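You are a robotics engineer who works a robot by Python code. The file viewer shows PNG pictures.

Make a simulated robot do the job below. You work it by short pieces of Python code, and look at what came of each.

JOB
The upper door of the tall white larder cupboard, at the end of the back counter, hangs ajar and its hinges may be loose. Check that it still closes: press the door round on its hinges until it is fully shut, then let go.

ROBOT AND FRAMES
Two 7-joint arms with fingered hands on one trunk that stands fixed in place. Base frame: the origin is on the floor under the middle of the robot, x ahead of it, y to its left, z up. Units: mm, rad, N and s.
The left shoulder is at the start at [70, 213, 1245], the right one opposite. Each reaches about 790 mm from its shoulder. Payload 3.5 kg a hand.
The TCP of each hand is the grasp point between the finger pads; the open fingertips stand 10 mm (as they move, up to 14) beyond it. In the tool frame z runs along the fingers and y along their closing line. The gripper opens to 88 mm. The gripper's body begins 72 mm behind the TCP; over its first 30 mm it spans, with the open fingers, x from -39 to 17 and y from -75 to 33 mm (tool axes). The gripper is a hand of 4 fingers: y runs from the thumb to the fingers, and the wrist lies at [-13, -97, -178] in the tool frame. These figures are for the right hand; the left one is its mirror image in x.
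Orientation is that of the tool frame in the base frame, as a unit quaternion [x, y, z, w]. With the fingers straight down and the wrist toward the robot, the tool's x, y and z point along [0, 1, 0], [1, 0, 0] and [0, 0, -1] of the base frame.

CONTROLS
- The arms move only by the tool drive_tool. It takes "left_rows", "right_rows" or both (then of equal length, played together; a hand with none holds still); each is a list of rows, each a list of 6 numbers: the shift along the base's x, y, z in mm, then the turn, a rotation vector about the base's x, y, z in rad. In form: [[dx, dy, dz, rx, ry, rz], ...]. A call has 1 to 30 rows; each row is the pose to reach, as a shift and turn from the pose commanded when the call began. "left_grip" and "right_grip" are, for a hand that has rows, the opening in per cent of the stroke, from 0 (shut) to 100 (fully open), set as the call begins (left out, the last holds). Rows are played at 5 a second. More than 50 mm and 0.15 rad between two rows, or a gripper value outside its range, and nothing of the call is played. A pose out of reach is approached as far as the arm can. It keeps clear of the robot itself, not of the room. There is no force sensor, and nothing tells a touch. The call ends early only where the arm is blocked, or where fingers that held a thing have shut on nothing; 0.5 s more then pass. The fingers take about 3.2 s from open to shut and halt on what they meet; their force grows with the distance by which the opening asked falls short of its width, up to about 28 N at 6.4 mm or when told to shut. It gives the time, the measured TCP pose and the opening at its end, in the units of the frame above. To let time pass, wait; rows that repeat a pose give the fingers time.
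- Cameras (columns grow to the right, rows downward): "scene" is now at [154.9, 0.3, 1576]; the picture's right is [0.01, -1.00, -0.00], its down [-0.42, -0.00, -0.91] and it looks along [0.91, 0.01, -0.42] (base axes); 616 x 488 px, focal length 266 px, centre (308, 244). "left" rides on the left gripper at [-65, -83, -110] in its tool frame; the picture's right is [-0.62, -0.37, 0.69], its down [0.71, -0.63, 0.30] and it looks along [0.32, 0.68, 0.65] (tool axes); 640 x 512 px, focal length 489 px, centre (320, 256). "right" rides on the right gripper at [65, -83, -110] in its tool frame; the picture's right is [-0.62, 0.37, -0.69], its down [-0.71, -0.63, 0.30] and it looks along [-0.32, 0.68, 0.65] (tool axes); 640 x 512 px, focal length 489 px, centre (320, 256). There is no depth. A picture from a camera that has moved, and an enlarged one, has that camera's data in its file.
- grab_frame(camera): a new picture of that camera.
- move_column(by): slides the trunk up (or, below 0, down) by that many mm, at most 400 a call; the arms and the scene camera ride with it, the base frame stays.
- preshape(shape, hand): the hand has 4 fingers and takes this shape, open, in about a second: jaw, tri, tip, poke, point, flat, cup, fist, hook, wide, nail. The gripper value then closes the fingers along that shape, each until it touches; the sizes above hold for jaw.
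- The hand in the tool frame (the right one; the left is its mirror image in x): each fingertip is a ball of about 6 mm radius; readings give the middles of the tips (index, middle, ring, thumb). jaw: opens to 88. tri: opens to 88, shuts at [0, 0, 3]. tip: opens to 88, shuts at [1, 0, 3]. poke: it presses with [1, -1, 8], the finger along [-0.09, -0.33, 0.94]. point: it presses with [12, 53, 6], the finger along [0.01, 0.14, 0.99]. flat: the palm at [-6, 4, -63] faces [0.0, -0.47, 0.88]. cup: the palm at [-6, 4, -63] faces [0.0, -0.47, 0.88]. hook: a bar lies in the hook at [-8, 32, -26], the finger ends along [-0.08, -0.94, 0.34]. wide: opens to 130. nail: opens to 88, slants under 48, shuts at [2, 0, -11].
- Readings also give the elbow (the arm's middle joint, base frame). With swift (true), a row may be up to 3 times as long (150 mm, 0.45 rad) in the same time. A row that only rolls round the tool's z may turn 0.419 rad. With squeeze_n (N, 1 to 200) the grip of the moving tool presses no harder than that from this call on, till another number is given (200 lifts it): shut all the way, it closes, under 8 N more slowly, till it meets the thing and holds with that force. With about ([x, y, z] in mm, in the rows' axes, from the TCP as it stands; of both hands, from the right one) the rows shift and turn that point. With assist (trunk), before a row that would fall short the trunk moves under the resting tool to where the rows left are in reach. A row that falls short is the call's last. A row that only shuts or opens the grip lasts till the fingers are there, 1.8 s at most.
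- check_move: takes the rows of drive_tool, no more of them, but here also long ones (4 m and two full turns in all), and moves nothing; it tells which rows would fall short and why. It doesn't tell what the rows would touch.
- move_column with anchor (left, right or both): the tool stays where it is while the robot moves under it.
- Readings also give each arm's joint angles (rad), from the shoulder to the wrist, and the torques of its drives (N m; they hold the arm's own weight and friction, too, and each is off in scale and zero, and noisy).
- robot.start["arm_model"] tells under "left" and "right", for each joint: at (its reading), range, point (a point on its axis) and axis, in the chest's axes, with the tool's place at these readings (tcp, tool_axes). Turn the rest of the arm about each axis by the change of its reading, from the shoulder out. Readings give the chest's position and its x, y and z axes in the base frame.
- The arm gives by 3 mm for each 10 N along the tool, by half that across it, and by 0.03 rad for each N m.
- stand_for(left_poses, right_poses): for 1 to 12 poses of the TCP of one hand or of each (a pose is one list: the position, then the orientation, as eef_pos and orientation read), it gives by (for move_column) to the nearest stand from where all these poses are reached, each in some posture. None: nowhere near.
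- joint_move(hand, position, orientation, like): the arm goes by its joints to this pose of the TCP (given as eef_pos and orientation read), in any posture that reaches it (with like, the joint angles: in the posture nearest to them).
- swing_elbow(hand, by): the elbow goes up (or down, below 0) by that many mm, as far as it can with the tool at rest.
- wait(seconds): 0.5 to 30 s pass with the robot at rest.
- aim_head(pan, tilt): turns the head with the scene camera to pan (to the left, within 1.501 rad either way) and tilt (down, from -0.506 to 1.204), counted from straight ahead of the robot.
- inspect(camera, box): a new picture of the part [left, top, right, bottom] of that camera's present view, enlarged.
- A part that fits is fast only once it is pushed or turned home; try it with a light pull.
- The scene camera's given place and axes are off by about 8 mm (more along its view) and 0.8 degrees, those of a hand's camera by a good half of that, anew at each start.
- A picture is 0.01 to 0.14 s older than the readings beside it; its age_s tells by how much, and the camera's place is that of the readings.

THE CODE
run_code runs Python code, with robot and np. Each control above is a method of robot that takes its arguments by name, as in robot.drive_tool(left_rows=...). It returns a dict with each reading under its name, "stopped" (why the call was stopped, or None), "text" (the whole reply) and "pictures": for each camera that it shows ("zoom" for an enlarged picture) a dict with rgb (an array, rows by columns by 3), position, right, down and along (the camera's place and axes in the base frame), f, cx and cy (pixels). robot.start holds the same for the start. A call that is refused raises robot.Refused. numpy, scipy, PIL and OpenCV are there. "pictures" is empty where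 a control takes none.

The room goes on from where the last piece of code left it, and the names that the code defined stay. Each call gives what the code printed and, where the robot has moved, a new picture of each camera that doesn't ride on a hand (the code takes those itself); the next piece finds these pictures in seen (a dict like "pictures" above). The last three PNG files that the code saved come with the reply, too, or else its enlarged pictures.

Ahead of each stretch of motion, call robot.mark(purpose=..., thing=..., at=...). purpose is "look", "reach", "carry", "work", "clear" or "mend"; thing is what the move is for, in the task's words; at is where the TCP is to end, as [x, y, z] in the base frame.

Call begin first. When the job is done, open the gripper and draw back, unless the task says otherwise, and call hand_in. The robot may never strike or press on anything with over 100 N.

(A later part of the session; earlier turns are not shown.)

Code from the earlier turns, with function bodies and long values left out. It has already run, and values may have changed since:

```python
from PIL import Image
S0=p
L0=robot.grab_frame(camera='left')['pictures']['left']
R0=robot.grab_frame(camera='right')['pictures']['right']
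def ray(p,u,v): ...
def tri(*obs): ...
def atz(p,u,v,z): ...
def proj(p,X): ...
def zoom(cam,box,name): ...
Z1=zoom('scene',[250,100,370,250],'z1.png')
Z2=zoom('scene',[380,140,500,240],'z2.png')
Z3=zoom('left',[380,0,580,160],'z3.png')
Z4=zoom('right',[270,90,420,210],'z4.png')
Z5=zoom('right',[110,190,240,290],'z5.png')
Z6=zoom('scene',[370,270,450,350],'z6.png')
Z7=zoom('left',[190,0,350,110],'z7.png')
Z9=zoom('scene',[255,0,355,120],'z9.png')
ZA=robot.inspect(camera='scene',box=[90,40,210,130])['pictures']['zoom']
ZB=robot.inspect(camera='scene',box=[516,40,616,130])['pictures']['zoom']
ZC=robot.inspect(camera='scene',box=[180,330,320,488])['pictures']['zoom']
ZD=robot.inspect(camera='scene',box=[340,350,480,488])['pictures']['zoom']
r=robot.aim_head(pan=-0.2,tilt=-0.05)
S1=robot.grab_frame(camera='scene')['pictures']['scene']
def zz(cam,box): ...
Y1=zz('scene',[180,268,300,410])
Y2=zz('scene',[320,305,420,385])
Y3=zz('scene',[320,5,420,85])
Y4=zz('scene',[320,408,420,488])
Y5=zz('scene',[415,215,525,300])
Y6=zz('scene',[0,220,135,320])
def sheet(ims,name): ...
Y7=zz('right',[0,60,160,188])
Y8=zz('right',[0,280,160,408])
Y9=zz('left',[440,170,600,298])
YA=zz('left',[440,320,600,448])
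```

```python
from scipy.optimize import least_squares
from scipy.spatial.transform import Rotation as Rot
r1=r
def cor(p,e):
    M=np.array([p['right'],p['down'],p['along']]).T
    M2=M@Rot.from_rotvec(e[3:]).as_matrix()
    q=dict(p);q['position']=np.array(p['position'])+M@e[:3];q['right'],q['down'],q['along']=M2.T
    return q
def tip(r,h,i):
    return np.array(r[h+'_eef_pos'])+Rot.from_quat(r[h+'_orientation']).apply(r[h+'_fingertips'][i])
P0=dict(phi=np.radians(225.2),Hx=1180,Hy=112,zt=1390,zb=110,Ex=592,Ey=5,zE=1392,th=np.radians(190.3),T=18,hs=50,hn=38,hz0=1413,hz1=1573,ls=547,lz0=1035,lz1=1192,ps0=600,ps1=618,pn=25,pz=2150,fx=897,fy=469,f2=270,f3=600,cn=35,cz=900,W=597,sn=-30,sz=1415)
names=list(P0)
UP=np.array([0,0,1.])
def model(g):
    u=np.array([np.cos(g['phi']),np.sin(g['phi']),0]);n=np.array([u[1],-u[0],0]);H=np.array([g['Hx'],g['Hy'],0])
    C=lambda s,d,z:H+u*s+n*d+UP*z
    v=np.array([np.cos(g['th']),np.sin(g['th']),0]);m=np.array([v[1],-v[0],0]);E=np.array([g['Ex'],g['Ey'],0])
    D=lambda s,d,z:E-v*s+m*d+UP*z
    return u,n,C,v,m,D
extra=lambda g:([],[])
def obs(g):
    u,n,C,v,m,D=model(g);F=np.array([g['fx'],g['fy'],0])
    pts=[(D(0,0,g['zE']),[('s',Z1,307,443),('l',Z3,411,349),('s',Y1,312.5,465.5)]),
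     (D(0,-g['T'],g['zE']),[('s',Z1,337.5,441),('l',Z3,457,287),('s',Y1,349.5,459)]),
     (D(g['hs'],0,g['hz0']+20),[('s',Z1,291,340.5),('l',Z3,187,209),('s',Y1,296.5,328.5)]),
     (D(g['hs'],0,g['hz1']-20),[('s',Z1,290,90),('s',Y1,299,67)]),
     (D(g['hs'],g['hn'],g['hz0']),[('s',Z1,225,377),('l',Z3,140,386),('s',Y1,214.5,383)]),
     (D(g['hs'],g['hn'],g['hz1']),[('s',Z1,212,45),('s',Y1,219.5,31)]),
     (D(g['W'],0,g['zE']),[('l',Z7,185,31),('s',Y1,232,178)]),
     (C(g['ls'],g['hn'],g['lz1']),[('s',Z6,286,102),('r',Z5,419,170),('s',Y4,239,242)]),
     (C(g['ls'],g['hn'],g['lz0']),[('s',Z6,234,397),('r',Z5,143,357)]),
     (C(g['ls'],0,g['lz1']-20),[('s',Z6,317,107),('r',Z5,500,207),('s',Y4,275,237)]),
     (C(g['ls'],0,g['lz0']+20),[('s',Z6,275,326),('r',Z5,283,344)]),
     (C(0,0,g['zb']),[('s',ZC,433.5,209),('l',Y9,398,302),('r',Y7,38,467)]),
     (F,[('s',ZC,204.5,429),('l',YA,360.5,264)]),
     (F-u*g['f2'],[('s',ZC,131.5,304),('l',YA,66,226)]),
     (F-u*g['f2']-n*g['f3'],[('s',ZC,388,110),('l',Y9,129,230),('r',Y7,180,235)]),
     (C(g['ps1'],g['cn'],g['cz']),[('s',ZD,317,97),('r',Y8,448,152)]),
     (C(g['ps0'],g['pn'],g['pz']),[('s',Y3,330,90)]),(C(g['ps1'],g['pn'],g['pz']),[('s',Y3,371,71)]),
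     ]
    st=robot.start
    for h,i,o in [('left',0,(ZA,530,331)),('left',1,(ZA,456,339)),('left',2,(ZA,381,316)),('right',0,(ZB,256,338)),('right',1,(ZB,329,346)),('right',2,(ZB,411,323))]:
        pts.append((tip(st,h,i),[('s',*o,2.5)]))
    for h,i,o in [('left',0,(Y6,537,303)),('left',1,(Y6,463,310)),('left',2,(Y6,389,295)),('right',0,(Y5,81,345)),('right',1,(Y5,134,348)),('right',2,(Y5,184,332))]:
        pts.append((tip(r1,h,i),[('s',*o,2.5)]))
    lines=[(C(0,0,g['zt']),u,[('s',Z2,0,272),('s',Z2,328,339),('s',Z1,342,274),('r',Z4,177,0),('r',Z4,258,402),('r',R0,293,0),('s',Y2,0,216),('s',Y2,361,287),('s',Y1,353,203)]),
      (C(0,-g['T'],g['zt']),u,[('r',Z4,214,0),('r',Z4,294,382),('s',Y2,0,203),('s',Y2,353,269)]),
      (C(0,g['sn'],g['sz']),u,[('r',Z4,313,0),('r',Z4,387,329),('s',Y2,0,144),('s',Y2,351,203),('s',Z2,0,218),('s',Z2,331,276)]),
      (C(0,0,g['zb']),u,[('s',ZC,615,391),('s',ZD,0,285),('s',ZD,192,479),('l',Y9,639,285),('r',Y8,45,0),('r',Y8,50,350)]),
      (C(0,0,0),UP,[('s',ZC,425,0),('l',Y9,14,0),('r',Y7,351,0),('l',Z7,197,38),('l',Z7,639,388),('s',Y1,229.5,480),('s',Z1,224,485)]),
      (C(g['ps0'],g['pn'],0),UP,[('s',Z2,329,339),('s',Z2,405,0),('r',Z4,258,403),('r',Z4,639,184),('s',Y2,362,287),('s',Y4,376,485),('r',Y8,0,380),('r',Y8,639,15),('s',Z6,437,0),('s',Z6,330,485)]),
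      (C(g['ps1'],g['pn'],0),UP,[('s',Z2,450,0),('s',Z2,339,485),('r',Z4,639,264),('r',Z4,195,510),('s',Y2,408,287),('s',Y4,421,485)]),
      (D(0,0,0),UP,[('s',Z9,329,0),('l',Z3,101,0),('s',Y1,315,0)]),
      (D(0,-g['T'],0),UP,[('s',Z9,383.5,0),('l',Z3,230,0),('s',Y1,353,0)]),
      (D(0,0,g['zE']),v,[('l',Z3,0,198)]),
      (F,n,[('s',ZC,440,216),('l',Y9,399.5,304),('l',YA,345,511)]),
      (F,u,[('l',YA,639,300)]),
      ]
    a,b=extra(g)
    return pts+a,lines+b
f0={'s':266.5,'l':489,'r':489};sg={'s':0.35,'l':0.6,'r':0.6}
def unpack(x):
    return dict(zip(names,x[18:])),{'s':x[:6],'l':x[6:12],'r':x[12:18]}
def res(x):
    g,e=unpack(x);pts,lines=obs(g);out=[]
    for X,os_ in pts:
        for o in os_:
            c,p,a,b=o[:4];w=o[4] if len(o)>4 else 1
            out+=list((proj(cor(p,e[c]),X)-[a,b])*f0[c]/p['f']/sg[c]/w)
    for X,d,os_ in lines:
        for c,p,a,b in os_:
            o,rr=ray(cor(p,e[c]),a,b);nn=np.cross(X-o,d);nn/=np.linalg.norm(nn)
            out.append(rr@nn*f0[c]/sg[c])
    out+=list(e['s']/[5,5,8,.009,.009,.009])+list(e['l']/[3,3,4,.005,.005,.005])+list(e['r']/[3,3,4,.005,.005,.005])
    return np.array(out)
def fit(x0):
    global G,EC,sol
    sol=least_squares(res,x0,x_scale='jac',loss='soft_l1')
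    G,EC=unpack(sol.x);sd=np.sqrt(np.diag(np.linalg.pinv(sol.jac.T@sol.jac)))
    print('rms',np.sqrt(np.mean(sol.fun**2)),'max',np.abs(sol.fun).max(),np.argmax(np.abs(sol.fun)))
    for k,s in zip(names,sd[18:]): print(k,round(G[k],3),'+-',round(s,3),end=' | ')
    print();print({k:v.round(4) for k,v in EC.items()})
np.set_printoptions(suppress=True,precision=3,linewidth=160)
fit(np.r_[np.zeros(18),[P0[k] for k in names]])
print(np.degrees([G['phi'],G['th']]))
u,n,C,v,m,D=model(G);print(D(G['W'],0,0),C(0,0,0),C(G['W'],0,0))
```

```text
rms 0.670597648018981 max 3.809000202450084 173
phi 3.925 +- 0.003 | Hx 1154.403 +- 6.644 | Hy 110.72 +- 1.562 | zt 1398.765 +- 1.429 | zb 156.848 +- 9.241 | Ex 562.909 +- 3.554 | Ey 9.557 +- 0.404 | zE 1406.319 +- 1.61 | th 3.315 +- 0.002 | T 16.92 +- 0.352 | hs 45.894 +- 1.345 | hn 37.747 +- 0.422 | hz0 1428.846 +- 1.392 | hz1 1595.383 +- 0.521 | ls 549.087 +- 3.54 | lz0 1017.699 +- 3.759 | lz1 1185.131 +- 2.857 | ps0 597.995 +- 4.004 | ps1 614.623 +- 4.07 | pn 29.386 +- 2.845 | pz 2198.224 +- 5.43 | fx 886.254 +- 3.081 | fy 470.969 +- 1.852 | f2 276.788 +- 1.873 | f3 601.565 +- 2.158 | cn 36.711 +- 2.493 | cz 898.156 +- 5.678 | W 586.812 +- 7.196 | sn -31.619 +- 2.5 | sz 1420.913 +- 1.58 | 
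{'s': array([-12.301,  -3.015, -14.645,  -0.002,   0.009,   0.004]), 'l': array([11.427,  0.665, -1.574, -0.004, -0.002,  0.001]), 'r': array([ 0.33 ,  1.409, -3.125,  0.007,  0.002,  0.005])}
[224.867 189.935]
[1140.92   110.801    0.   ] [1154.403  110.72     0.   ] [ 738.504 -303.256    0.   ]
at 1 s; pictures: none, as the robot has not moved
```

```python
def show_res():
    pts,lines=obs(G)
    for X,os_ in pts:
        print(X.round(0),[ (o[0],((proj(cor(o[1],EC[o[0]]),X)-o[2:4])*f0[o[0]]/o[1]['f']).round(1).tolist()) for o in os_])
    for X,d,os_ in lines:
        l=[]
        for c,p,a,b in os_:
            o,rr=ray(cor(p,EC[c]),a,b);nn=np.cross(X-o,d);nn/=np.linalg.norm(nn);l.append((c,round(float(rr@nn*f0[c]),1)))
        print(X.round(0),d.round(2),l)
show_res()
YB=zz('left',[160,185,320,313]);YC=zz('right',[305,180,465,308]);YD=zz('left',[250,384,410,512]);YE=zz('right',[180,384,340,512])
for i in range(3): print('nominal',proj(YB,tip(r1,'left',i)),proj(YC,tip(r1,'right',i)),'fit',proj(cor(YB,EC['l']),tip(r1,'left',i)),proj(cor(YC,EC['r']),tip(r1,'right',i)))
sheet([YB,YC,YD,YE],'y3.png')
```

```text
[ 563.   10. 1406.] [('s', [-0.3, 0.0]), ('l', [0.4, 0.4]), ('s', [-0.5, 0.1])]
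[ 566.   -7. 1406.] [('s', [0.0, -0.0]), ('l', [0.3, -0.3]), ('s', [-0.0, -0.4])]
[ 608.   17. 1449.] [('s', [0.1, -0.0]), ('l', [-0.1, -0.8]), ('s', [0.5, -0.1])]
[ 608.   17. 1575.] [('s', [0.1, 0.3]), ('s', [0.4, -0.1])]
[ 602.   55. 1429.] [('s', [-0.1, 0.5]), ('l', [-0.1, 0.1]), ('s', [0.3, 0.2])]
[ 602.   55. 1595.] [('s', [-0.1, 0.1]), ('s', [0.1, -0.8])]
[1141.  111. 1406.] [('l', [0.1, 0.5]), ('s', [-0.0, -0.6])]
[ 739. -250. 1185.] [('s', [0.0, 0.2]), ('r', [0.1, -0.2]), ('s', [-0.1, -0.1])]
[ 739. -250. 1018.] [('s', [-0.3, 0.0]), ('r', [0.0, -0.2])]
[ 765. -277. 1165.] [('s', [0.2, -0.0]), ('r', [-0.5, 0.2]), ('s', [0.2, -0.1])]
[ 765. -277. 1038.] [('s', [0.1, 0.0]), ('r', [-0.1, -0.0])]
[1154.  111.  157.] [('s', [-0.1, 0.1]), ('l', [-0.2, 0.1]), ('r', [-0.0, 0.1])]
[886. 471.   0.] [('s', [-0.1, 0.2]), ('l', [-0.1, -0.1])]
[1082.  666.    0.] [('s', [-0.0, -0.2]), ('l', [0.2, -0.2])]
[1507.  240.    0.] [('s', [-0.0, 0.3]), ('l', [0.2, -0.0]), ('r', [0.2, -0.3])]
[ 693. -297.  898.] [('s', [-0.0, -0.1]), ('r', [-0.0, 0.3])]
[ 710. -290. 2198.] [('s', [-0.1, 0.2])]
[ 698. -302. 2198.] [('s', [-0.0, -0.1])]
[ 435.  124. 1602.] [('s', [-0.4, -0.2])]
[ 436.  138. 1602.] [('s', [0.1, -0.9])]
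[ 436.  151. 1604.] [('s', [-0.1, 0.8])]
[ 451. -237. 1603.] [('s', [1.6, 0.1])]
[ 452. -251. 1601.] [('s', [0.4, 0.0])]
[ 452. -264. 1605.] [('s', [0.1, 0.4])]
[ 435.  124. 1602.] [('s', [-0.8, 0.1])]
[ 435.  138. 1601.] [('s', [-0.3, -0.4])]
[ 435.  152. 1604.] [('s', [-0.4, 0.8])]
[ 450. -236. 1602.] [('s', [1.0, -0.5])]
[ 451. -250. 1601.] [('s', [0.3, -0.4])]
[ 451. -264. 1604.] [('s', [0.3, -0.3])]
[1154.  111. 1399.] [-0.71 -0.71  0.  ] [('s', -0.1), ('s', -0.2), ('s', -0.0), ('r', -0.3), ('r', 0.1), ('r', -0.3), ('s', 0.1), ('s', 0.1), ('s', -0.2)]
[1166.   99. 1399.] [-0.71 -0.71  0.  ] [('r', 0.2), ('r', 0.4), ('s', 0.2), ('s', -0.0)]
[1177.   88. 1421.] [-0.71 -0.71  0.  ] [('r', -0.1), ('r', 0.0), ('s', 0.1), ('s', 0.2), ('s', -0.1), ('s', -0.1)]
[1154.  111.  157.] [-0.71 -0.71  0.  ] [('s', -0.2), ('s', 0.1), ('s', 0.3), ('l', -0.1), ('r', -0.0), ('r', 0.1)]
[1154.  111.    0.] [0. 0. 1.] [('s', 0.1), ('l', 0.2), ('r', 0.1), ('l', 0.2), ('l', -0.2), ('s', -0.1), ('s', -0.2)]
[ 710. -290.    0.] [0. 0. 1.] [('s', -0.2), ('s', -0.1), ('r', -0.1), ('r', 0.0), ('s', -0.1), ('s', 0.0), ('r', -0.2), ('r', 0.4), ('s', 0.0), ('s', 0.1)]
[ 698. -302.    0.] [0. 0. 1.] [('s', -0.1), ('s', 0.4), ('r', -0.5), ('r', 0.2), ('s', 0.2), ('s', -0.0)]
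[563.  10.   0.] [0. 0. 1.] [('s', 0.1), ('l', -0.0), ('s', 0.2)]
[566.  -7.   0.] [0. 0. 1.] [('s', 0.0), ('l', 0.5), ('s', 0.3)]
[ 563.   10. 1406.] [-0.99 -0.17  0.  ] [('l', 0.2)]
[886. 471.   0.] [-0.71  0.71  0.  ] [('s', 0.2), ('l', -0.2), ('l', -0.3)]
[886. 471.   0.] [-0.71 -0.71  0.  ] [('l', -0.1)]
nominal [557.593 235.452] [152.903 251.32 ] fit [441.021 222.06 ] [142.79  250.926]
nominal [473.619 337.316] [235.305 352.488] fit [361.266 323.293] [224.533 350.464]
nominal [371.893 430.347] [342.677 441.866] fit [262.28  415.663] [330.726 438.037]
at 1 s; pictures: y3.png
```

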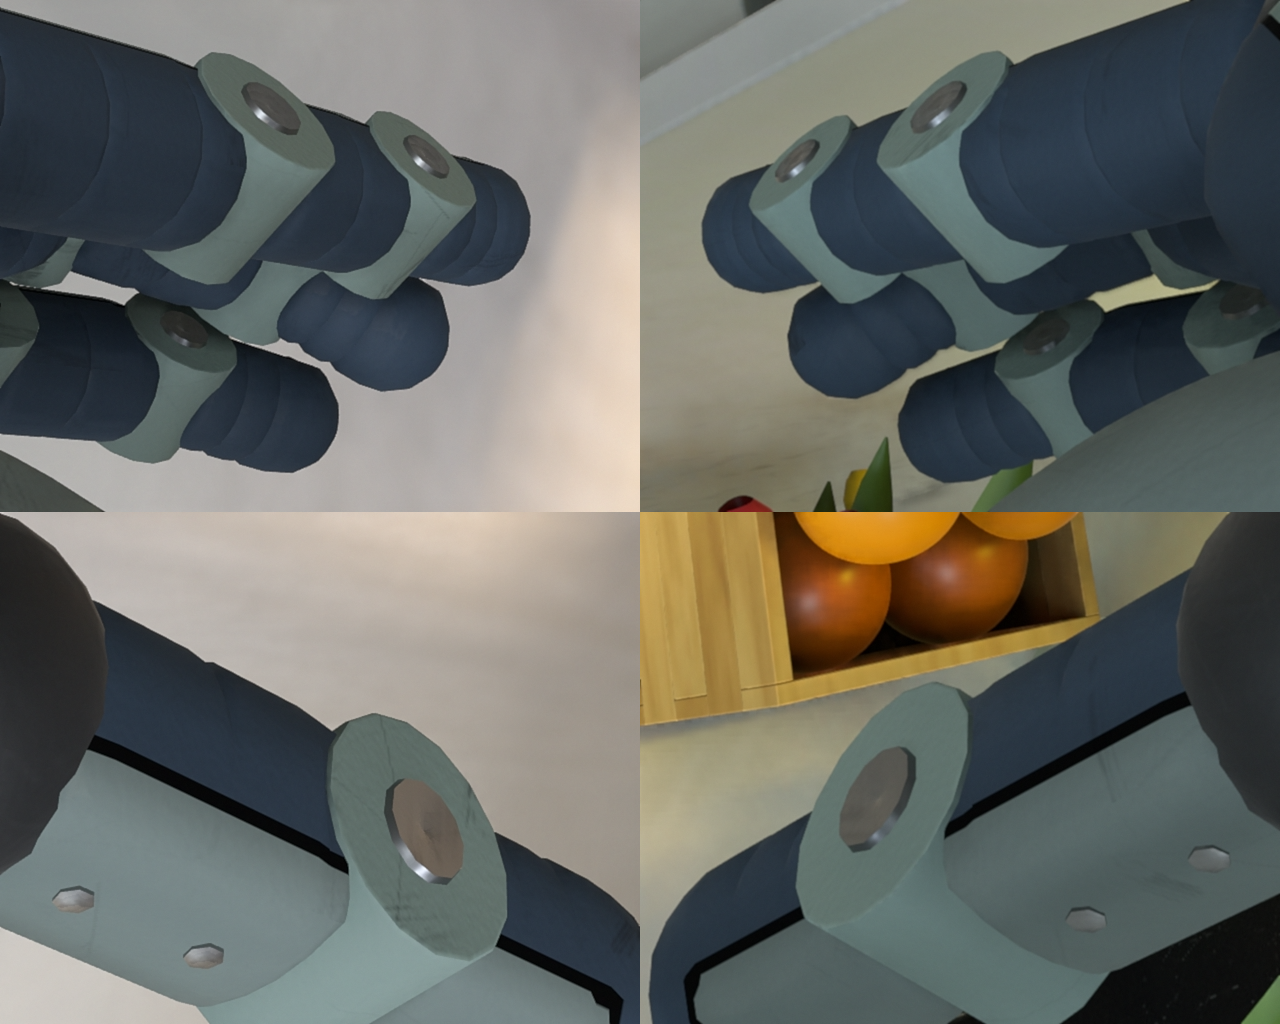

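```python
def tool(r,h,x): return np.array(r[h+'_eef_pos'])+Rot.from_quat(r[h+'_orientation']).apply(x)
def addp(**k):
    global names
    x=list(sol.x)
    for a,b in k.items():
        if a not in names: names.append(a);x.append(b)
    return np.array(x)
x0=addp(ax=10,ay=-40,az=-20,bx=5,by=-45,bz=-35,cx=5,cy=-42,cz_=-42,dx=12,dy=49,dz=-8,ex=13,ey=46,ez=-28,tz=0,ty=0)
def extra1(g):
    pts=[]
    for i,o in enumerate([(469,224),(391,333),(283,414)]): pts.append((tip(r1,'left',i),[('l',YB,*o,4)]))
    for i,o in enumerate([(125,231),(208,338),(318,425)]): pts.append((tip(r1,'right',i),[('r',YC,*o,4)]))
    for X,ol,osl,orr,osr in [((g['ax'],g['ay'],g['az']),(YD,428,318),(Y6,239,239),(YE,235,285),(Y5,416,277)),
        ((g['bx'],g['by'],g['bz']),(YD,204,445),(Y6,163,153),(YE,446,407),(Y5,465,206)),
        ((g['cx'],g['cy'],g['cz_']),(YD,73,387),(Y6,186,95),(YE,569,347),(Y5,446,160)),
        ((g['dx'],g['dy'],g['dz']),(YB,427,154),(Y6,565,245),(YC,156,157),(Y5,67,292)),
        ((g['ex'],g['ey'],g['ez']),(YB,272,105),(Y6,561,151),(YC,297,103),(Y5,79,204))]:
        X=np.array(X)
        pts.append((tool(r1,'left',X*[-1,1,1]),[('l',*ol,4),('s',*osl,2.5)]))
        pts.append((tool(r1,'right',X),[('r',*orr,4),('s',*osr,2.5)]))
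    return pts,[]
extra=extra1
fit(x0)
print(np.degrees([G['phi'],G['th']]))
u,n,C,v,m,D=model(G);print(D(G['W'],0,0),C(0,0,0),C(G['W'],0,0))
show_res()
```

```text
rms 0.6203243025597868 max 2.9906111402794253 225
phi 3.925 +- 0.002 | Hx 1158.541 +- 3.473 | Hy 110.742 +- 1.356 | zt 1398.027 +- 1.069 | zb 152.761 +- 5.98 | Ex 567.742 +- 1.427 | Ey 9.389 +- 0.341 | zE 1404.213 +- 0.943 | th 3.315 +- 0.002 | T 17.134 +- 0.325 | hs 46.531 +- 1.097 | hn 38.139 +- 0.345 | hz0 1427.047 +- 0.889 | hz1 1595.265 +- 0.6 | ls 551.252 +- 2.241 | lz0 1015.725 +- 2.285 | lz1 1183.614 +- 1.728 | ps0 599.684 +- 2.639 | ps1 616.49 +- 2.627 | pn 27.834 +- 2.474 | pz 2202.85 +- 2.991 | fx 887.539 +- 2.557 | fy 470.579 +- 1.807 | f2 277.021 +- 1.828 | f3 602.126 +- 1.98 | cn 35.896 +- 2.291 | cz 894.107 +- 3.904 | W 593.6 +- 4.214 | sn -31.665 +- 2.324 | sz 1420.373 +- 1.362 | ax 8.894 +- 0.624 | ay -44.951 +- 0.782 | az -15.616 +- 0.59 | bx 1.25 +- 0.649 | by -47.672 +- 0.765 | bz -27.748 +- 0.564 | cx 1.819 +- 0.657 | cy -44.882 +- 0.769 | cz_ -35.963 +- 0.55 | dx 12.777 +- 0.827 | dy 44.636 +- 1.527 | dz -10.322 +- 0.786 | ex 14.499 +- 0.811 | ey 37.293 +- 1.493 | ez -30.324 +- 0.699 | tz -15.488 +- 0.0 | ty -3.134 +- 0.0 | 
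{'s': array([-12.194,  -2.869, -14.456,  -0.002,   0.009,   0.004]), 'l': array([ 8.972, -0.365, -1.643, -0.003, -0.001,  0.001]), 'r': array([ 1.616,  3.085, -2.987,  0.009,  0.003,  0.004])}
[224.894 189.911]
[1152.483  111.563    0.   ] [1158.541  110.742    0.   ] [ 738.026 -308.219    0.   ]
[ 568.    9. 1404.] [('s', [-0.3, 0.1]), ('l', [0.4, 0.5]), ('s', [-0.5, -0.1])]
[ 571.   -7. 1404.] [('s', [-0.0, 0.1]), ('l', [0.3, -0.2]), ('s', [0.0, -0.5])]
[ 614.   17. 1447.] [('s', [0.1, 0.1]), ('l', [0.0, -0.6]), ('s', [0.5, -0.2])]
[ 614.   17. 1575.] [('s', [0.0, 0.3]), ('s', [0.4, -0.3])]
[ 607.   55. 1427.] [('s', [-0.2, 0.5]), ('l', [-0.1, -0.0]), ('s', [0.3, 0.0])]
[ 607.   55. 1595.] [('s', [-0.1, 0.3]), ('s', [0.2, -0.9])]
[1152.  112. 1404.] [('l', [0.1, 0.5]), ('s', [-0.0, -0.6])]
[ 741. -251. 1184.] [('s', [0.0, 0.2]), ('r', [-0.0, -0.4]), ('s', [-0.0, -0.0])]
[ 741. -251. 1016.] [('s', [-0.3, 0.0]), ('r', [-0.1, -0.3])]
[ 768. -278. 1164.] [('s', [0.3, -0.0]), ('r', [-0.5, 0.1]), ('s', [0.2, -0.1])]
[ 768. -278. 1036.] [('s', [0.2, -0.0]), ('r', [-0.1, -0.1])]
[1159.  111.  153.] [('s', [-0.2, 0.1]), ('l', [-0.3, 0.2]), ('r', [0.0, 0.2])]
[888. 471.   0.] [('s', [-0.1, 0.2]), ('l', [0.0, -0.1])]
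[1084.  666.    0.] [('s', [-0.1, -0.2]), ('l', [0.2, -0.2])]
[1509.  240.    0.] [('s', [-0.1, 0.3]), ('l', [0.1, -0.0]), ('r', [0.2, -0.0])]
[ 696. -299.  894.] [('s', [-0.1, -0.0]), ('r', [0.0, 0.1])]
[ 714. -293. 2203.] [('s', [-0.1, 0.2])]
[ 702. -305. 2203.] [('s', [-0.0, -0.1])]
[ 435.  124. 1602.] [('s', [-0.7, -0.3])]
[ 436.  138. 1602.] [('s', [-0.1, -1.0])]
[ 436.  151. 1604.] [('s', [-0.4, 0.7])]
[ 451. -237. 1603.] [('s', [1.5, 0.1])]
[ 452. -251. 1601.] [('s', [0.2, 0.0])]
[ 452. -264. 1605.] [('s', [-0.1, 0.4])]
[ 435.  124. 1602.] [('s', [-1.2, 0.2])]
[ 435.  138. 1601.] [('s', [-0.7, -0.3])]
[ 435.  152. 1604.] [('s', [-0.9, 0.8])]
[ 450. -236. 1602.] [('s', [0.9, -0.4])]
[ 451. -250. 1601.] [('s', [0.2, -0.3])]
[ 451. -264. 1604.] [('s', [0.1, -0.2])]
[ 435.  124. 1602.] [('l', [-1.0, 2.4])]
[ 435.  138. 1601.] [('l', [-1.6, 0.4])]
[ 435.  152. 1604.] [('l', [0.6, 3.2])]
[ 450. -236. 1602.] [('r', [0.8, 1.7])]
[ 451. -250. 1601.] [('r', [0.6, -0.0])]
[ 451. -264. 1604.] [('r', [-0.3, 0.2])]
[ 341.  120. 1620.] [('l', [-0.1, -0.6]), ('s', [0.0, -0.0])]
[ 356. -232. 1620.] [('r', [-0.2, -0.1]), ('s', [0.5, 0.0])]
[ 338.  128. 1632.] [('l', [0.0, -0.4]), ('s', [0.1, -0.1])]
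[ 353. -240. 1632.] [('r', [0.0, 0.1]), ('s', [0.3, 0.2])]
[ 341.  127. 1640.] [('l', [0.1, -0.2]), ('s', [0.1, -0.1])]
[ 356. -239. 1640.] [('r', [0.1, -0.1]), ('s', [0.3, 0.1])]
[ 431.  116. 1614.] [('l', [-0.3, -0.6]), ('s', [0.2, 0.1])]
[ 446. -229. 1614.] [('r', [-0.1, 0.5]), ('s', [0.2, -0.1])]
[ 423.  115. 1634.] [('l', [-0.3, -0.7]), ('s', [0.0, 0.0])]
[ 438. -227. 1634.] [('r', [-0.2, 0.4]), ('s', [0.2, 0.1])]
[1159.  111. 1398.] [-0.71 -0.71  0.  ] [('s', -0.2), ('s', -0.2), ('s', -0.1), ('r', -0.2), ('r', 0.2), ('r', -0.2), ('s', 0.1), ('s', 0.1), ('s', -0.2)]
[1171.   99. 1398.] [-0.71 -0.71  0.  ] [('r', 0.3), ('r', 0.5), ('s', 0.2), ('s', 0.0)]
[1181.   88. 1420.] [-0.71 -0.71  0.  ] [('r', -0.1), ('r', 0.0), ('s', 0.1), ('s', 0.2), ('s', -0.2), ('s', -0.1)]
[1159.  111.  153.] [-0.71 -0.71  0.  ] [('s', -0.1), ('s', 0.1), ('s', 0.3), ('l', -0.0), ('r', -0.1), ('r', -0.0)]
[1159.  111.    0.] [0. 0. 1.] [('s', 0.2), ('l', 0.2), ('r', -0.2), ('l', 0.1), ('l', -0.2), ('s', -0.1), ('s', -0.2)]
[ 714. -293.    0.] [0. 0. 1.] [('s', -0.2), ('s', -0.1), ('r', -0.1), ('r', 0.1), ('s', -0.1), ('s', -0.0), ('r', -0.3), ('r', 0.4), ('s', 0.0), ('s', 0.1)]
[ 702. -305.    0.] [0. 0. 1.] [('s', -0.1), ('s', 0.4), ('r', -0.4), ('r', 0.3), ('s', 0.1), ('s', -0.1)]
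[568.   9.   0.] [0. 0. 1.] [('s', 0.2), ('l', -0.1), ('s', 0.2)]
[571.  -7.   0.] [0. 0. 1.] [('s', 0.1), ('l', 0.4), ('s', 0.2)]
[ 568.    9. 1404.] [-0.99 -0.17  0.  ] [('l', 0.2)]
[888. 471.   0.] [-0.71  0.71  0.  ] [('s', 0.2), ('l', -0.3), ('l', -0.2)]
[888. 471.   0.] [-0.71 -0.71  0.  ] [('l', 0.0)]
at 1 s; pictures: none, as the robot has not moved
```

```python
robot.mark(purpose='reach',thing='upper door of the larder cupboard',at=[535,105,1445])
r=robot.preshape(shape='flat',hand='right')
print(r['text'])
r2=r
```

```text
time_s: 2.2
left_eef_pos: [385.9, 128.9, 1604.2]
left_orientation: [0.707, 0.707, -0.001, 0.0]
left_finger_gap: 87.7
left_shape: jaw
left_fingertips: [[-4.8, 48.8, 2.2], [9.1, 49.5, 2.9], [23.0, 49.5, 0.5], [0.3, -49.9, 1.0]]
left_joint angles: [2.967, -0.045, 0.187, 0.436, -0.328, -1.906, 0.471]
left_joint torques: [6.21, 1.78, -0.16, -3.07, 0.13, 0.44, -0.05]
left_elbow: [148.5, 194.9, 1531.2]
right_eef_pos: [401.1, -241.3, 1604.1]
right_orientation: [0.708, 0.707, 0.0, -0.001]
right_finger_gap: 0.1
right_shape: flat
right_fingertips: [[9.6, 78.5, -18.4], [-9.2, 85.6, -12.2], [-27.2, 78.7, -17.1], [40.8, 43.2, -37.6]]
right_joint angles: [2.969, 0.058, -0.052, 0.463, 0.002, -1.857, -0.079]
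right_joint torques: [6.5, -1.17, 0.25, -3.19, 0.1, 0.61, 0.03]
right_elbow: [149.1, -233.2, 1531.4]
trunk travel left (down, up): [-808.0, 32.0]
chest position: [2.3, -1.0, 1244.8]
chest axes: [[1.0, 0.0, -0.002], [0.0, 1.0, 0.0003], [0.002, -0.0003, 1.0]]
head pan, tilt: [-0.199, -0.051]
at 2 s; pictures: scene
```

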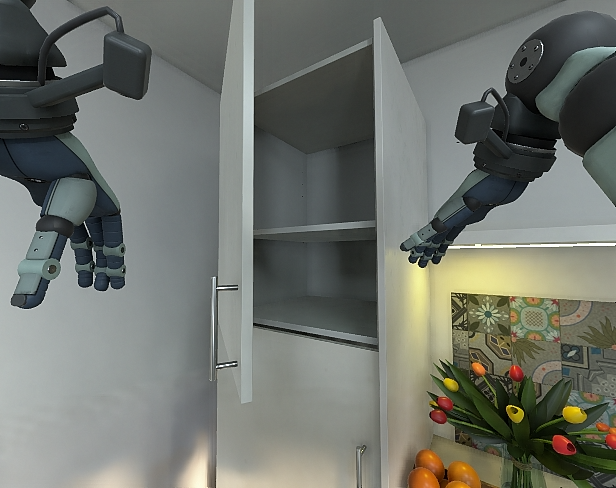

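```python
X1=zz('scene',[390,150,540,280]);X2=robot.grab_frame(camera='right')['pictures']['right']
from PIL import ImageDraw
def mark_im(p,c,pts,name=None,lines=()):
    im=Image.fromarray(p['rgb']);d=ImageDraw.Draw(im);q=cor(p,EC[c])
    for X in pts:
        a,b=proj(q,X);d.ellipse([a-2,b-2,a+2,b+2],outline=(255,0,0))
    for A,B in lines:
        for t in np.linspace(0,1,60):
            X=A+(B-A)*t
            if (X-q['position'])@q['along']>20:
                a,b=proj(q,X);d.point([a,b],fill=(255,0,0))
    if name: im.save(name)
    return im
pts=[tip(r2,'right',i) for i in range(4)]+[tool(r2,'right',np.array([9.6,78.5,-18.4])-k*np.array([0,.88,.47])) for k in (20,40,60)]
mark_im(X1,'s',pts,'x1.png');mark_im(X2,'r',pts,'x2.png')
AM=robot.start['arm_model']['right']
def fk(q,rd):
    Rm=np.eye(3);t=np.zeros(3);P=[]
    for i in range(7):
        p=np.array(AM['point'][i]);P.append(Rm@p+t)
        Ri=Rot.from_rotvec(np.array(AM['axis'][i])*(q[i]-AM['at'][i])).as_matrix()
        t=t+Rm@(p-Ri@p);Rm=Rm@Ri
    Cx=np.array(rd['chest axes']).T;c=np.array(rd['chest position'])
    return c+Cx@(Rm@AM['tcp']+t),Cx@Rm@np.array(AM['tool_axes']).T,[c+Cx@p for p in P]
print(fk(r2['right_joint angles'],r2))
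```

```text
(array([ 397.033, -240.609, 1605.359]), array([[-0.001,  1.   ,  0.002],
       [ 1.   ,  0.001,  0.002],
       [ 0.002,  0.002, -1.   ]]), [array([  69.901, -146.   , 1244.921]), array([  69.9  , -213.5  , 1245.001]), array([  85.077, -218.562, 1332.037]), array([ 148.871, -232.078, 1530.093]), array([ 257.036, -248.113, 1725.096]), array([ 299.847, -253.647, 1783.055]), array([ 333.045, -253.539, 1739.177])])
at 2 s; pictures: x1.png, x2.png
```

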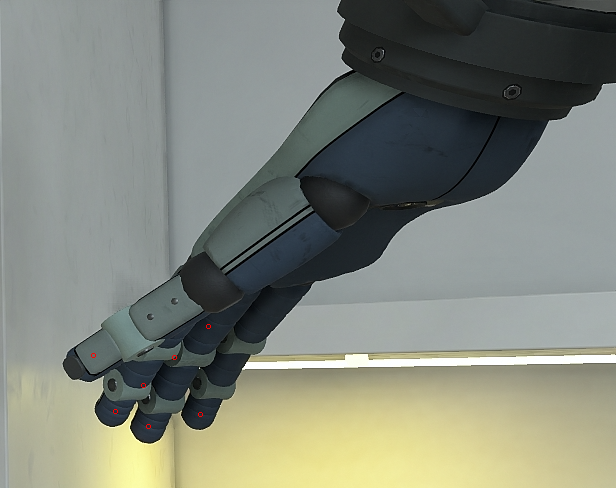

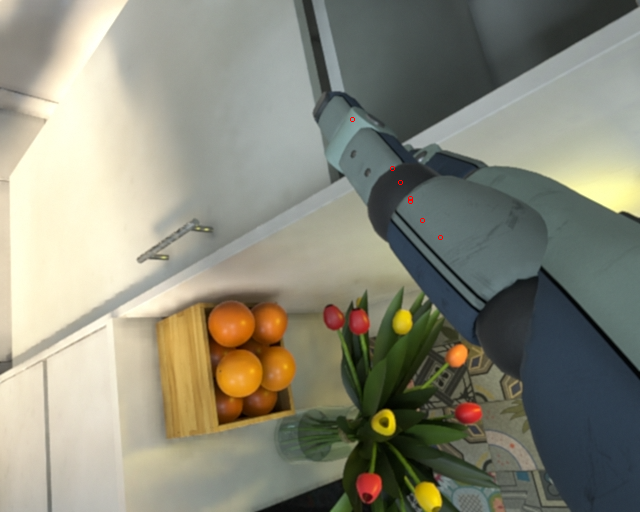

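```python
from scipy.spatial.transform import Slerp
TIP=np.array([-9.2,85.6,-12.2]);FD=np.array([0,.8,.6]);WR=np.array([-13,-97,-178.]);CAM=np.array([65,-83,-110.])
def ori(head,pitch):
    h,p=np.radians([head,pitch])
    f=np.array([np.cos(h)*np.cos(p),np.sin(h)*np.cos(p),np.sin(p)]);up=UP-f*(f@UP);up/=np.linalg.norm(up)
    A=np.array([f,up,np.cross(f,up)]).T;ex=np.array([1.,0,0]);B=np.array([FD,ex,np.cross(FD,ex)]).T
    return Rot.from_matrix(A@B.T)
def rows_for(poses,p0,R0_):
    return [[*map(float,(t-R.apply(TIP))-p0),*map(float,(R*R0_.inv()).as_rotvec())] for t,R in poses]
def steps(rows):
    a=np.vstack([np.zeros(6),rows]);R=Rot.from_rotvec(a[:,3:])
    return np.linalg.norm(np.diff(a[:,:3],axis=0),axis=1).round(1),(R[1:]*R[:-1].inv()).magnitude().round(3)
def bez(P,t):
    P=[np.array(p,float) for p in P]
    while len(P)>1: P=[a+(b-a)*t for a,b in zip(P,P[1:])]
    return P[0]
ZC_=1450;PIT=8
p0=np.array(r2['right_eef_pos']);Rs=Rot.from_quat(r2['right_orientation']);t0=p0+Rs.apply(TIP)
pre=D(19,6+22,ZC_);Rp=ori(-38,PIT)
sl=Slerp([0,1],Rot.concatenate([Rs,Rp]));N=22
ctrl=[t0,[505,-225,1500],[510,-110,1440],[490,90,1450],pre+[-25,40,0],pre]
ts=np.linspace(0,1,400);cur=np.array([bez(ctrl,t) for t in ts]);al=np.r_[0,np.cumsum(np.linalg.norm(np.diff(cur,axis=0),axis=1))];al/=al[-1]
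def prof(N,a=3,b=4):
    w=np.array([min(1,(i+.7)/a,(N-i-.3)/b) for i in range(N)]);return np.cumsum(w)/w.sum()
reach=[]
for s in prof(N,3,5):
    s=min(s,1);reach.append((bez(ctrl,np.interp(s,al,ts)),sl(1-(1-s)**1.25)))
rowsA=rows_for(reach,p0,Rs);print(steps(rowsA))
lo,hi=np.array(AM['range']).T
def ik(p,R,q0,rd):
    f=lambda q:(lambda o:np.r_[(o[0]-p),300*(Rot.from_matrix(o[1])*R.inv()).as_rotvec(),3*(q-q0)])(fk(q,rd))
    s=least_squares(f,np.clip(q0,lo+1e-3,hi-1e-3),bounds=(lo,hi));return s.x,np.linalg.norm(s.fun[:6])
Lpts=[tip(r2,'left',i) for i in range(4)]+[tool(r2,'left',[-65,-83,-110]),tool(r2,'left',[13,-97,-178]),np.array(r2['left_elbow'])]
q=np.array(r2['right_joint angles'])
for t,R in reach:
    p=t-R.apply(TIP);q,e=ik(p,R,q,r2);w=p+R.apply(WR);c=p+R.apply(CAM);th=p+R.apply([48,50,-30])
    print(t.round(0),'wr',w.round(0),'dL',round(min(np.linalg.norm(a-b) for a in(w,c,th,t) for b in Lpts)),'dDoor',round(min(np.linalg.norm((a-D(s_,d_,0))[:2]) for a in (t,th) for s_,d_ in((0,0),(0,-18),(19,0),(46,38)))),q.round(2),round(e,1),fk(q,r2)[2][3].round(0))
print(robot.check_move(right_rows=rowsA)['text'])
```

```text
(array([ 7.2, 17.4, 27.7, 30.7, 30.5, 30.2, 29.8, 29.4, 29. , 28.5, 28.1, 27.6, 27.2, 26.8, 26.5, 26.3, 26.2, 24.6, 19. , 13.6,  8.3,  3.3]), array([0.031, 0.075, 0.117, 0.128, 0.126, 0.124, 0.122, 0.12 , 0.117, 0.114, 0.111, 0.108, 0.105, 0.101, 0.097, 0.092, 0.086, 0.073, 0.051, 0.032, 0.016,
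       0.004]))
[ 488. -249. 1611.] wr [ 302. -254. 1774.] dL 239 dDoor 219 [ 2.97 -0.01 -0.12  0.5   0.44 -1.83 -0.47] 0.3 [ 149. -213. 1531.]
[ 489. -246. 1598.] wr [ 297. -252. 1753.] dL 236 dDoor 214 [ 2.97 -0.07 -0.14  0.56  0.92 -1.8  -0.86] 0.2 [ 149. -196. 1530.]
[ 492. -238. 1579.] wr [ 290. -245. 1720.] dL 230 dDoor 204 [ 2.97 -0.09 -0.02  0.6   1.45 -1.68 -1.21] 0.1 [ 149. -189. 1529.]
[ 495. -226. 1559.] wr [ 282. -232. 1684.] dL 223 dDoor 192 [ 2.97 -0.03  0.25  0.61  1.47 -1.44 -1.03] 30.0 [ 149. -197. 1530.]
[ 497. -212. 1541.] wr [ 276. -215. 1649.] dL 216 dDoor 179 [ 2.97  0.53  1.23  1.37  1.47 -0.46 -0.37] 22.1 [ 126. -338. 1508.]
[ 499. -195. 1525.] wr [ 270. -194. 1617.] dL 209 dDoor 164 [ 2.97  0.57  1.32  1.55  1.47 -0.36 -0.11] 2.0 [ 123. -348. 1504.]
[ 501. -176. 1512.] wr [ 266. -169. 1587.] dL 203 dDoor 149 [ 2.94  0.58  1.36  1.72  1.42 -0.25  0.15] 0.0 [ 128. -351. 1501.]
[ 502. -156. 1500.] wr [ 263. -142. 1560.] dL 194 dDoor 134 [ 2.91  0.55  1.39  1.84  1.4  -0.13  0.4 ] 0.0 [ 135. -344. 1503.]
[ 504. -135. 1489.] wr [ 262. -112. 1535.] dL 173 dDoor 120 [ 2.89  0.49  1.4   1.91  1.39 -0.03  0.63] 0.0 [ 142. -326. 1509.]
[ 505. -114. 1481.] wr [ 262.  -81. 1512.] dL 153 dDoor 107 [2.88 0.39 1.39 1.95 1.41 0.07 0.85] 0.0 [ 149. -299. 1517.]
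[ 506.  -92. 1473.] wr [ 264.  -48. 1492.] dL 136 dDoor 97 [2.86 0.27 1.38 1.95 1.43 0.14 1.05] 0.0 [ 156. -264. 1524.]
[ 508.  -69. 1467.] wr [ 268.  -15. 1474.] dL 121 dDoor 88 [2.85 0.13 1.36 1.9  1.47 0.2  1.24] 0.0 [ 160. -225. 1527.]
[ 510.  -47. 1462.] wr [ 273.   19. 1459.] dL 110 dDoor 72 [ 2.87 -0.01  1.3   1.83  1.47  0.21  1.4 ] 0.0 [ 156. -182. 1527.]
[ 513.  -24. 1458.] wr [ 279.   53. 1446.] dL 105 dDoor 60 [ 2.88 -0.16  1.25  1.73  1.47  0.21  1.53] 0.0 [ 152. -139. 1520.]
[ 517.   -1. 1455.] wr [ 288.   87. 1435.] dL 106 dDoor 51 [ 2.88 -0.31  1.19  1.59  1.47  0.19  1.62] 0.0 [ 150.  -99. 1506.]
[ 523.   21. 1452.] wr [ 299.  120. 1426.] dL 114 dDoor 46 [ 2.85 -0.4   1.16  1.46  1.47  0.19  1.66] 9.3 [ 155.  -74. 1492.]
[ 533.   42. 1450.] wr [ 314.  152. 1420.] dL 124 dDoor 48 [ 2.78 -0.4   1.17  1.38  1.47  0.27  1.66] 34.1 [ 172.  -74. 1486.]
[ 548.   57. 1450.] wr [ 334.  176. 1416.] dL 122 dDoor 52 [ 2.68 -0.4   1.19  1.26  1.47  0.39  1.62] 52.2 [ 196.  -74. 1474.]
[ 565.   56. 1450.] wr [ 355.  181. 1414.] dL 118 dDoor 42 [ 2.58 -0.4   1.21  1.15  1.47  0.5   1.56] 56.7 [ 218.  -73. 1460.]
[ 575.   49. 1450.] wr [ 368.  178. 1413.] dL 114 dDoor 32 [ 2.52 -0.4   1.22  1.08  1.47  0.58  1.53] 55.2 [ 230.  -73. 1451.]
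[ 580.   43. 1450.] wr [ 374.  174. 1412.] dL 112 dDoor 29 [ 2.49 -0.4   1.23  1.04  1.47  0.61  1.52] 53.0 [ 236.  -73. 1446.]
[ 582.   40. 1450.] wr [ 376.  171. 1412.] dL 111 dDoor 28 [ 2.48 -0.4   1.23  1.03  1.47  0.62  1.51] 51.8 [ 238.  -73. 1445.]
right hand would fall short: row 4, 5, 6, 7, 8, 9, 10, 11, 12, 13, 14, 15, 16, 17, 18, 19, 20, 21, 22 (row 4: joint 1, 5 at its end (1 is at the shoulder); short by 32.0 mm and 0.122 rad; another posture of the arm reaches the last pose; with assist the robot looks for a place from which the rows are in reach)
right fingertips at the last pose, as now bent (base frame): [[569.0, 48.0, 1469.0], [580.0, 41.0, 1451.0], [575.0, 45.0, 1432.0], [539.0, 80.0, 1494.0]]
at 2 s; pictures: scene
```

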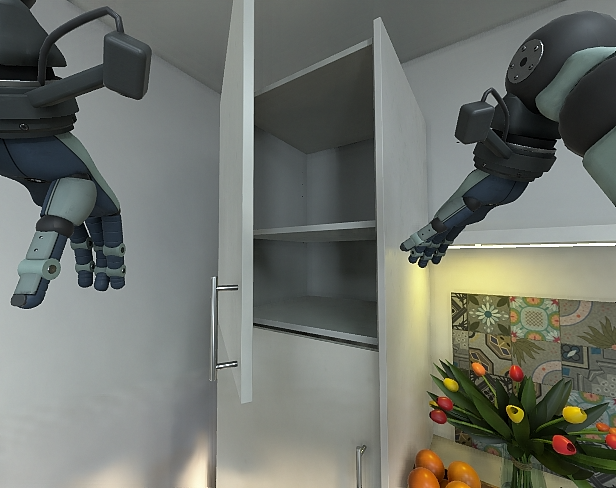

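```python
rng=np.random.default_rng(0)
def sols(t,R,n=60,rd=r2):
    out=[]
    for _ in range(n):
        q=lo+(hi-lo)*rng.random(7)
        for k in range(2): q,e=ik(t-R.apply(TIP),R,q,rd)
        if e<1: out.append(q)
    out.sort(key=lambda q:(q[5]>0,q[1]));return out
for nm,t,R in [('pre',pre,Rp),('end',C(578,6,ZC_),ori(-45,PIT))]:
    print(nm);last=None
    for q in sols(t,R):
        if last is None or np.abs(q-last).max()>.12:
            print(q.round(2),fk(q,r2)[2][3].round(0),'margin',np.minimum(q-lo,hi-q).min().round(2));last=q
```

```text
pre
[ 1.94 -0.4   1.48  0.93 -1.13  1.87 -1.22] [ 314.  -72. 1336.] margin 0.0
[ 1.87 -0.4   2.15  0.96  1.08  1.87  0.49] [ 315.  -76. 1338.] margin 0.0
[ 1.94 -0.4   1.48  0.93 -1.13  1.87 -1.22] [ 314.  -72. 1336.] margin 0.0
[ 1.87 -0.4   2.15  0.96  1.08  1.87  0.49] [ 315.  -76. 1338.] margin 0.0
[ 1.94 -0.38  1.5   0.98 -1.04  1.87 -1.14] [ 317.  -78. 1338.] margin 0.03
[ 1.84 -0.32  2.03  1.12  0.64  1.86  0.14] [ 329.  -97. 1331.] margin 0.08
[ 1.92 -0.3   1.6   1.11 -0.67  1.86 -0.84] [ 326.  -98. 1340.] margin 0.1
[ 1.85 -0.3   1.97  1.15  0.48  1.86  0.01] [ 331. -102. 1330.] margin 0.11
[ 1.92 -0.29  1.62  1.13 -0.59  1.86 -0.77] [ 327. -101. 1340.] margin 0.11
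[ 1.85 -0.28  1.91  1.18  0.31  1.85 -0.12] [ 333. -106. 1331.] margin 0.12
[ 1.9  -0.27  1.71  1.18 -0.31  1.85 -0.57] [ 331. -108. 1337.] margin 0.13
[ 1.87 -0.26  1.82  1.19  0.02  1.85 -0.33] [ 333. -110. 1334.] margin 0.14
end
[ 2.42 -0.4  -0.25  1.13  0.57  0.09  2.06] [ 273. -105. 1432.] margin 0.0
[ 2.42 -0.15  0.23  1.06  0.81  0.32  1.66] [ 282. -162. 1446.] margin 0.25
[ 2.4  -0.05  0.44  1.04  0.87  0.44  1.5 ] [ 288. -187. 1444.] margin 0.35
[ 1.43  0.02  2.57  1.02 -0.91  0.84 -1.78] [ 366. -203. 1228.] margin 0.0
[2.36 0.05 0.63 1.02 0.91 0.57 1.34] [ 295. -210. 1438.] margin 0.45
[2.32 0.12 0.8  1.02 0.93 0.68 1.2 ] [ 300. -228. 1431.] margin 0.52
[ 1.48  0.15  2.33  1.06 -0.83  1.01 -1.51] [ 365. -236. 1238.] margin 0.23
[2.22 0.24 1.09 1.03 0.9  0.88 0.94] [ 311. -258. 1412.] margin 0.56
[2.15 0.3  1.27 1.05 0.84 0.99 0.75] [ 317. -275. 1396.] margin 0.62
[ 1.63  0.36  1.98  1.16 -0.39  1.23 -0.84] [ 354. -294. 1274.] margin 0.58
[1.91 0.42 1.68 1.15 0.45 1.21 0.12] [ 334. -309. 1340.] margin 0.79
[ 1.74  0.43  1.85  1.19 -0.01  1.26 -0.41] [ 345. -310. 1301.] margin 0.71
[ 1.78  0.43  1.81  1.18  0.11  1.26 -0.28] [ 342. -312. 1310.] margin 0.75
[ 1.83  0.43  1.76  1.17  0.26  1.25 -0.11] [ 339. -312. 1323.] margin 0.76
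at 2 s; pictures: none, as the robot has not moved
```

```python
from scipy.interpolate import BSpline
import time
PT=np.array(AM['point']);AX=np.array(AM['axis']);AX/=np.linalg.norm(AX,axis=1)[:,None]
def fkb(Q,rd=r2):
    n_=len(Q);Rm=np.tile(np.eye(3),(n_,1,1));t=np.zeros((n_,3));P=[]
    for i in range(7):
        P.append(Rm@PT[i]+t)
        Ri=Rot.from_rotvec(np.outer(Q[:,i]-AM['at'][i],AX[i])).as_matrix()
        t=t+np.einsum('nij,nj->ni',Rm,PT[i]-Ri@PT[i]);Rm=Rm@Ri
    Cx=np.array(rd['chest axes']).T;c=np.array(rd['chest position'])
    return c+(Rm@np.array(AM['tcp'])+t)@Cx.T,Cx@Rm@np.array(AM['tool_axes']).T,[c+p@Cx.T for p in P]
H0=-23
pre=D(21,6+18,ZC_);Rp=ori(H0,PIT);ppre=pre-Rp.apply(TIP)
last=None
for q in sols(pre,Rp,40):
    if last is None or np.abs(q-last).max()>.2:
        print(q.round(2),fk(q,r2)[2][3].round(0),'margin',np.minimum(q-lo,hi-q).min().round(2));last=q
```

```text
[ 2.69 -0.4   1.08  1.34  1.34  0.43  1.79] [ 195.  -75. 1475.] margin 0.0
[ 1.96 -0.21  1.47  1.29 -1.47  1.85 -1.45] [ 332. -122. 1349.] margin 0.0
[ 1.92 -0.15  1.56  1.39 -1.17  1.8  -1.23] [ 340. -140. 1341.] margin 0.21
[ 1.87 -0.1   1.65  1.47 -0.84  1.77 -0.98] [ 347. -155. 1333.] margin 0.24
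[ 1.83 -0.07  1.75  1.52 -0.52  1.75 -0.75] [ 351. -164. 1325.] margin 0.25
[ 1.76 -0.07  1.93  1.55  0.05  1.74 -0.36] [ 355. -167. 1311.] margin 0.26
[ 1.81 -0.06  1.79  1.53 -0.39  1.75 -0.67] [ 352. -166. 1322.] margin 0.26
[ 1.79 -0.06  1.85  1.55 -0.18  1.74 -0.52] [ 354. -168. 1316.] margin 0.26
at 2 s; pictures: none, as the robot has not moved
```

```python
qs=np.array(r2['right_joint angles']);qs[0]=min(qs[0],hi[0])
qe,e=ik(ppre,Rp,np.array([1.77,-.06,1.9,1.55,0,1.74,-.4]),r2);print(qe,e)
K=8;kn=np.r_[[0]*3,np.linspace(0,1,K-2),[1]*3];M=50;Bm=BSpline.design_matrix(np.linspace(0,1,M),kn,3).toarray()
Lp=np.array(Lpts+[tool(r2,'left',[10,0,-70])]);Lr=np.array([10,10,10,15,35,55,60,45])
door2=np.array([D(s_,d_,0)[:2] for s_,d_ in((0,0),(0,-18),(0,-9),(10,0),(21,0),(35,0),(46,38),(46,19),(40,-18),(80,-18),(120,-18))]+[C(608,28,0)[:2]])
def parts(Q):
    p,R,P=fkb(Q);T=lambda x:p+R@np.array(x,float)
    return p,R,P,T(TIP),T([48,50,-30]),T(CAM),T(WR),T([-10,-50,-115])
def cost(x):
    Q=Bm@np.vstack([qs,x.reshape(-1,7),qe]);p,R,P,t,th,c,w,pl=parts(Q)
    dR=Rot.from_matrix(R[1:]@R[:-1].transpose(0,2,1)).as_rotvec()
    o=[np.diff(p,axis=0).ravel(),.5*np.diff(t,axis=0).ravel(),170*dR.ravel(),35*np.diff(Q,axis=0).ravel(),3*np.diff(p,2,axis=0).ravel(),400*np.diff(dR,axis=0).ravel()]
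    s=np.linspace(0,1,M)
    mg=np.minimum(.3,s*1.5)[:,None]
    o+=[200*np.maximum(0,Q-(hi-mg)).ravel(),200*np.maximum(0,lo+mg-Q).ravel(),12*Q[:,4]]
    need=np.interp(s,[0,.85,1],[45,45,20])[:,None]
    for a in (t,th): o.append(3*np.maximum(0,need-np.linalg.norm(a[:,None,:2]-door2,axis=2)).ravel())
    o.append(3*np.maximum(0,t[:,0]-530)*(t[:,1]<10))
    for a,ra in((t,25),(th,15),(c,45),(w,50),(pl,45)): o.append(np.maximum(0,ra+Lr+45-np.linalg.norm(a[:,None]-Lp,axis=2)).ravel())
    for a,ra in((c,45),(w,50)): o.append(np.maximum(0,ra+130+45-np.linalg.norm(a-[50,0,1600],axis=1)))
    return np.concatenate(o)
init=[]
for k,s in enumerate(np.linspace(0,1,K)[1:-1]):
    qq=qs+(qe-qs)*s;tt=bez([t0,[505,-225,1500],[510,-110,1440],[490,90,1450],pre],s)
    f=lambda q:np.r_[parts(q[None])[3][0]-tt,60*(q-qq)]
    init.append(least_squares(f,qq).x)
tt0=time.time();so=least_squares(cost,np.ravel(init),max_nfev=80);print(so.cost,time.time()-tt0)
QC=np.vstack([qs,so.x.reshape(-1,7),qe]);Q=Bm@QC;p,R,P,t,th,c,w,pl=parts(Q)
for i in list(range(0,M,3))+[M-1]: print(t[i].round(0),'wr',w[i].round(0),'cam',c[i].round(0),'el',P[3][i].round(0),Q[i].round(2))
```

```text
[ 1.77  -0.063  1.913  1.552 -0.003  1.743 -0.402] 0.000717184221328006
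6152.277777135065 1.113492727279663
[ 483. -250. 1617.] wr [ 301. -254. 1783.] cam [ 315. -176. 1715.] el [ 149. -232. 1530.] [ 2.97  0.06 -0.05  0.46  0.   -1.86 -0.08]
[ 502. -210. 1610.] wr [ 328. -279. 1770.] cam [ 326. -188. 1720.] el [ 174. -257. 1519.] [ 2.88  0.17  0.24  0.4  -0.09 -1.87  0.09]
[ 517. -171. 1602.] wr [ 362. -296. 1749.] cam [ 344. -198. 1716.] el [ 194. -275. 1507.] [ 2.79  0.26  0.51  0.4  -0.14 -1.83  0.19]
[ 526. -133. 1598.] wr [ 396. -302. 1722.] cam [ 363. -204. 1707.] el [ 208. -291. 1495.] [ 2.71  0.33  0.72  0.49 -0.16 -1.74  0.24]
[ 530. -102. 1597.] wr [ 420. -300. 1694.] cam [ 377. -205. 1694.] el [ 212. -312. 1486.] [ 2.68  0.42  0.87  0.65 -0.14 -1.59  0.24]
[ 530.  -76. 1596.] wr [ 430. -290. 1665.] cam [ 382. -198. 1677.] el [ 207. -337. 1477.] [ 2.67  0.51  0.97  0.87 -0.09 -1.39  0.21]
[ 529.  -51. 1589.] wr [ 427. -271. 1631.] cam [ 379. -181. 1652.] el [ 199. -362. 1467.] [ 2.67  0.61  1.03  1.12 -0.04 -1.14  0.16]
[ 527.  -27. 1580.] wr [ 414. -246. 1595.] cam [ 369. -156. 1624.] el [ 193. -383. 1455.] [ 2.67  0.69  1.08  1.37  0.01 -0.85  0.13]
[ 525.   -7. 1572.] wr [ 396. -217. 1557.] cam [ 356. -128. 1595.] el [ 191. -397. 1444.] [ 2.65  0.76  1.14  1.6   0.04 -0.53  0.12]
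[ 523.    9. 1564.] wr [ 377. -185. 1519.] cam [ 344.  -98. 1566.] el [ 198. -403. 1433.] [ 2.59  0.79  1.21  1.79  0.07 -0.2   0.11]
[ 525.   22. 1554.] wr [ 363. -150. 1482.] cam [ 336.  -66. 1538.] el [ 216. -399. 1425.] [2.49 0.77 1.3  1.93 0.08 0.13 0.09]
[ 532.   36. 1541.] wr [ 357. -110. 1447.] cam [ 336.  -31. 1512.] el [ 246. -382. 1414.] [2.35 0.7  1.4  2.   0.09 0.45 0.05]
[ 542.   47. 1526.] wr [ 352.  -68. 1417.] cam [ 340.    6. 1490.] el [ 283. -354. 1396.] [ 2.19  0.59  1.52  2.02  0.1   0.75 -0.02]
[ 553.   53. 1510.] wr [ 348.  -25. 1396.] cam [ 347.   42. 1477.] el [ 318. -317. 1371.] [ 2.03  0.45  1.63  1.99  0.11  1.03 -0.1 ]
[ 563.   52. 1493.] wr [ 343.   17. 1387.] cam [ 357.   75. 1473.] el [ 343. -275. 1344.] [ 1.9   0.3   1.74  1.92  0.11  1.29 -0.19]
[ 573.   47. 1475.] wr [ 341.   58. 1391.] cam [ 373.  104. 1479.] el [ 356. -229. 1323.] [ 1.81  0.15  1.83  1.8   0.09  1.51 -0.28]
[ 582.   39. 1456.] wr [ 348.   97. 1405.] cam [ 397.  130. 1491.] el [ 357. -183. 1313.] [ 1.77 -0.01  1.9   1.63  0.03  1.69 -0.37]
[ 584.   37. 1450.] wr [ 352.  110. 1412.] cam [ 407.  137. 1497.] el [ 355. -168. 1312.] [ 1.77 -0.06  1.91  1.55 -0.    1.74 -0.4 ]
at 2 s; pictures: none, as the robot has not moved
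```

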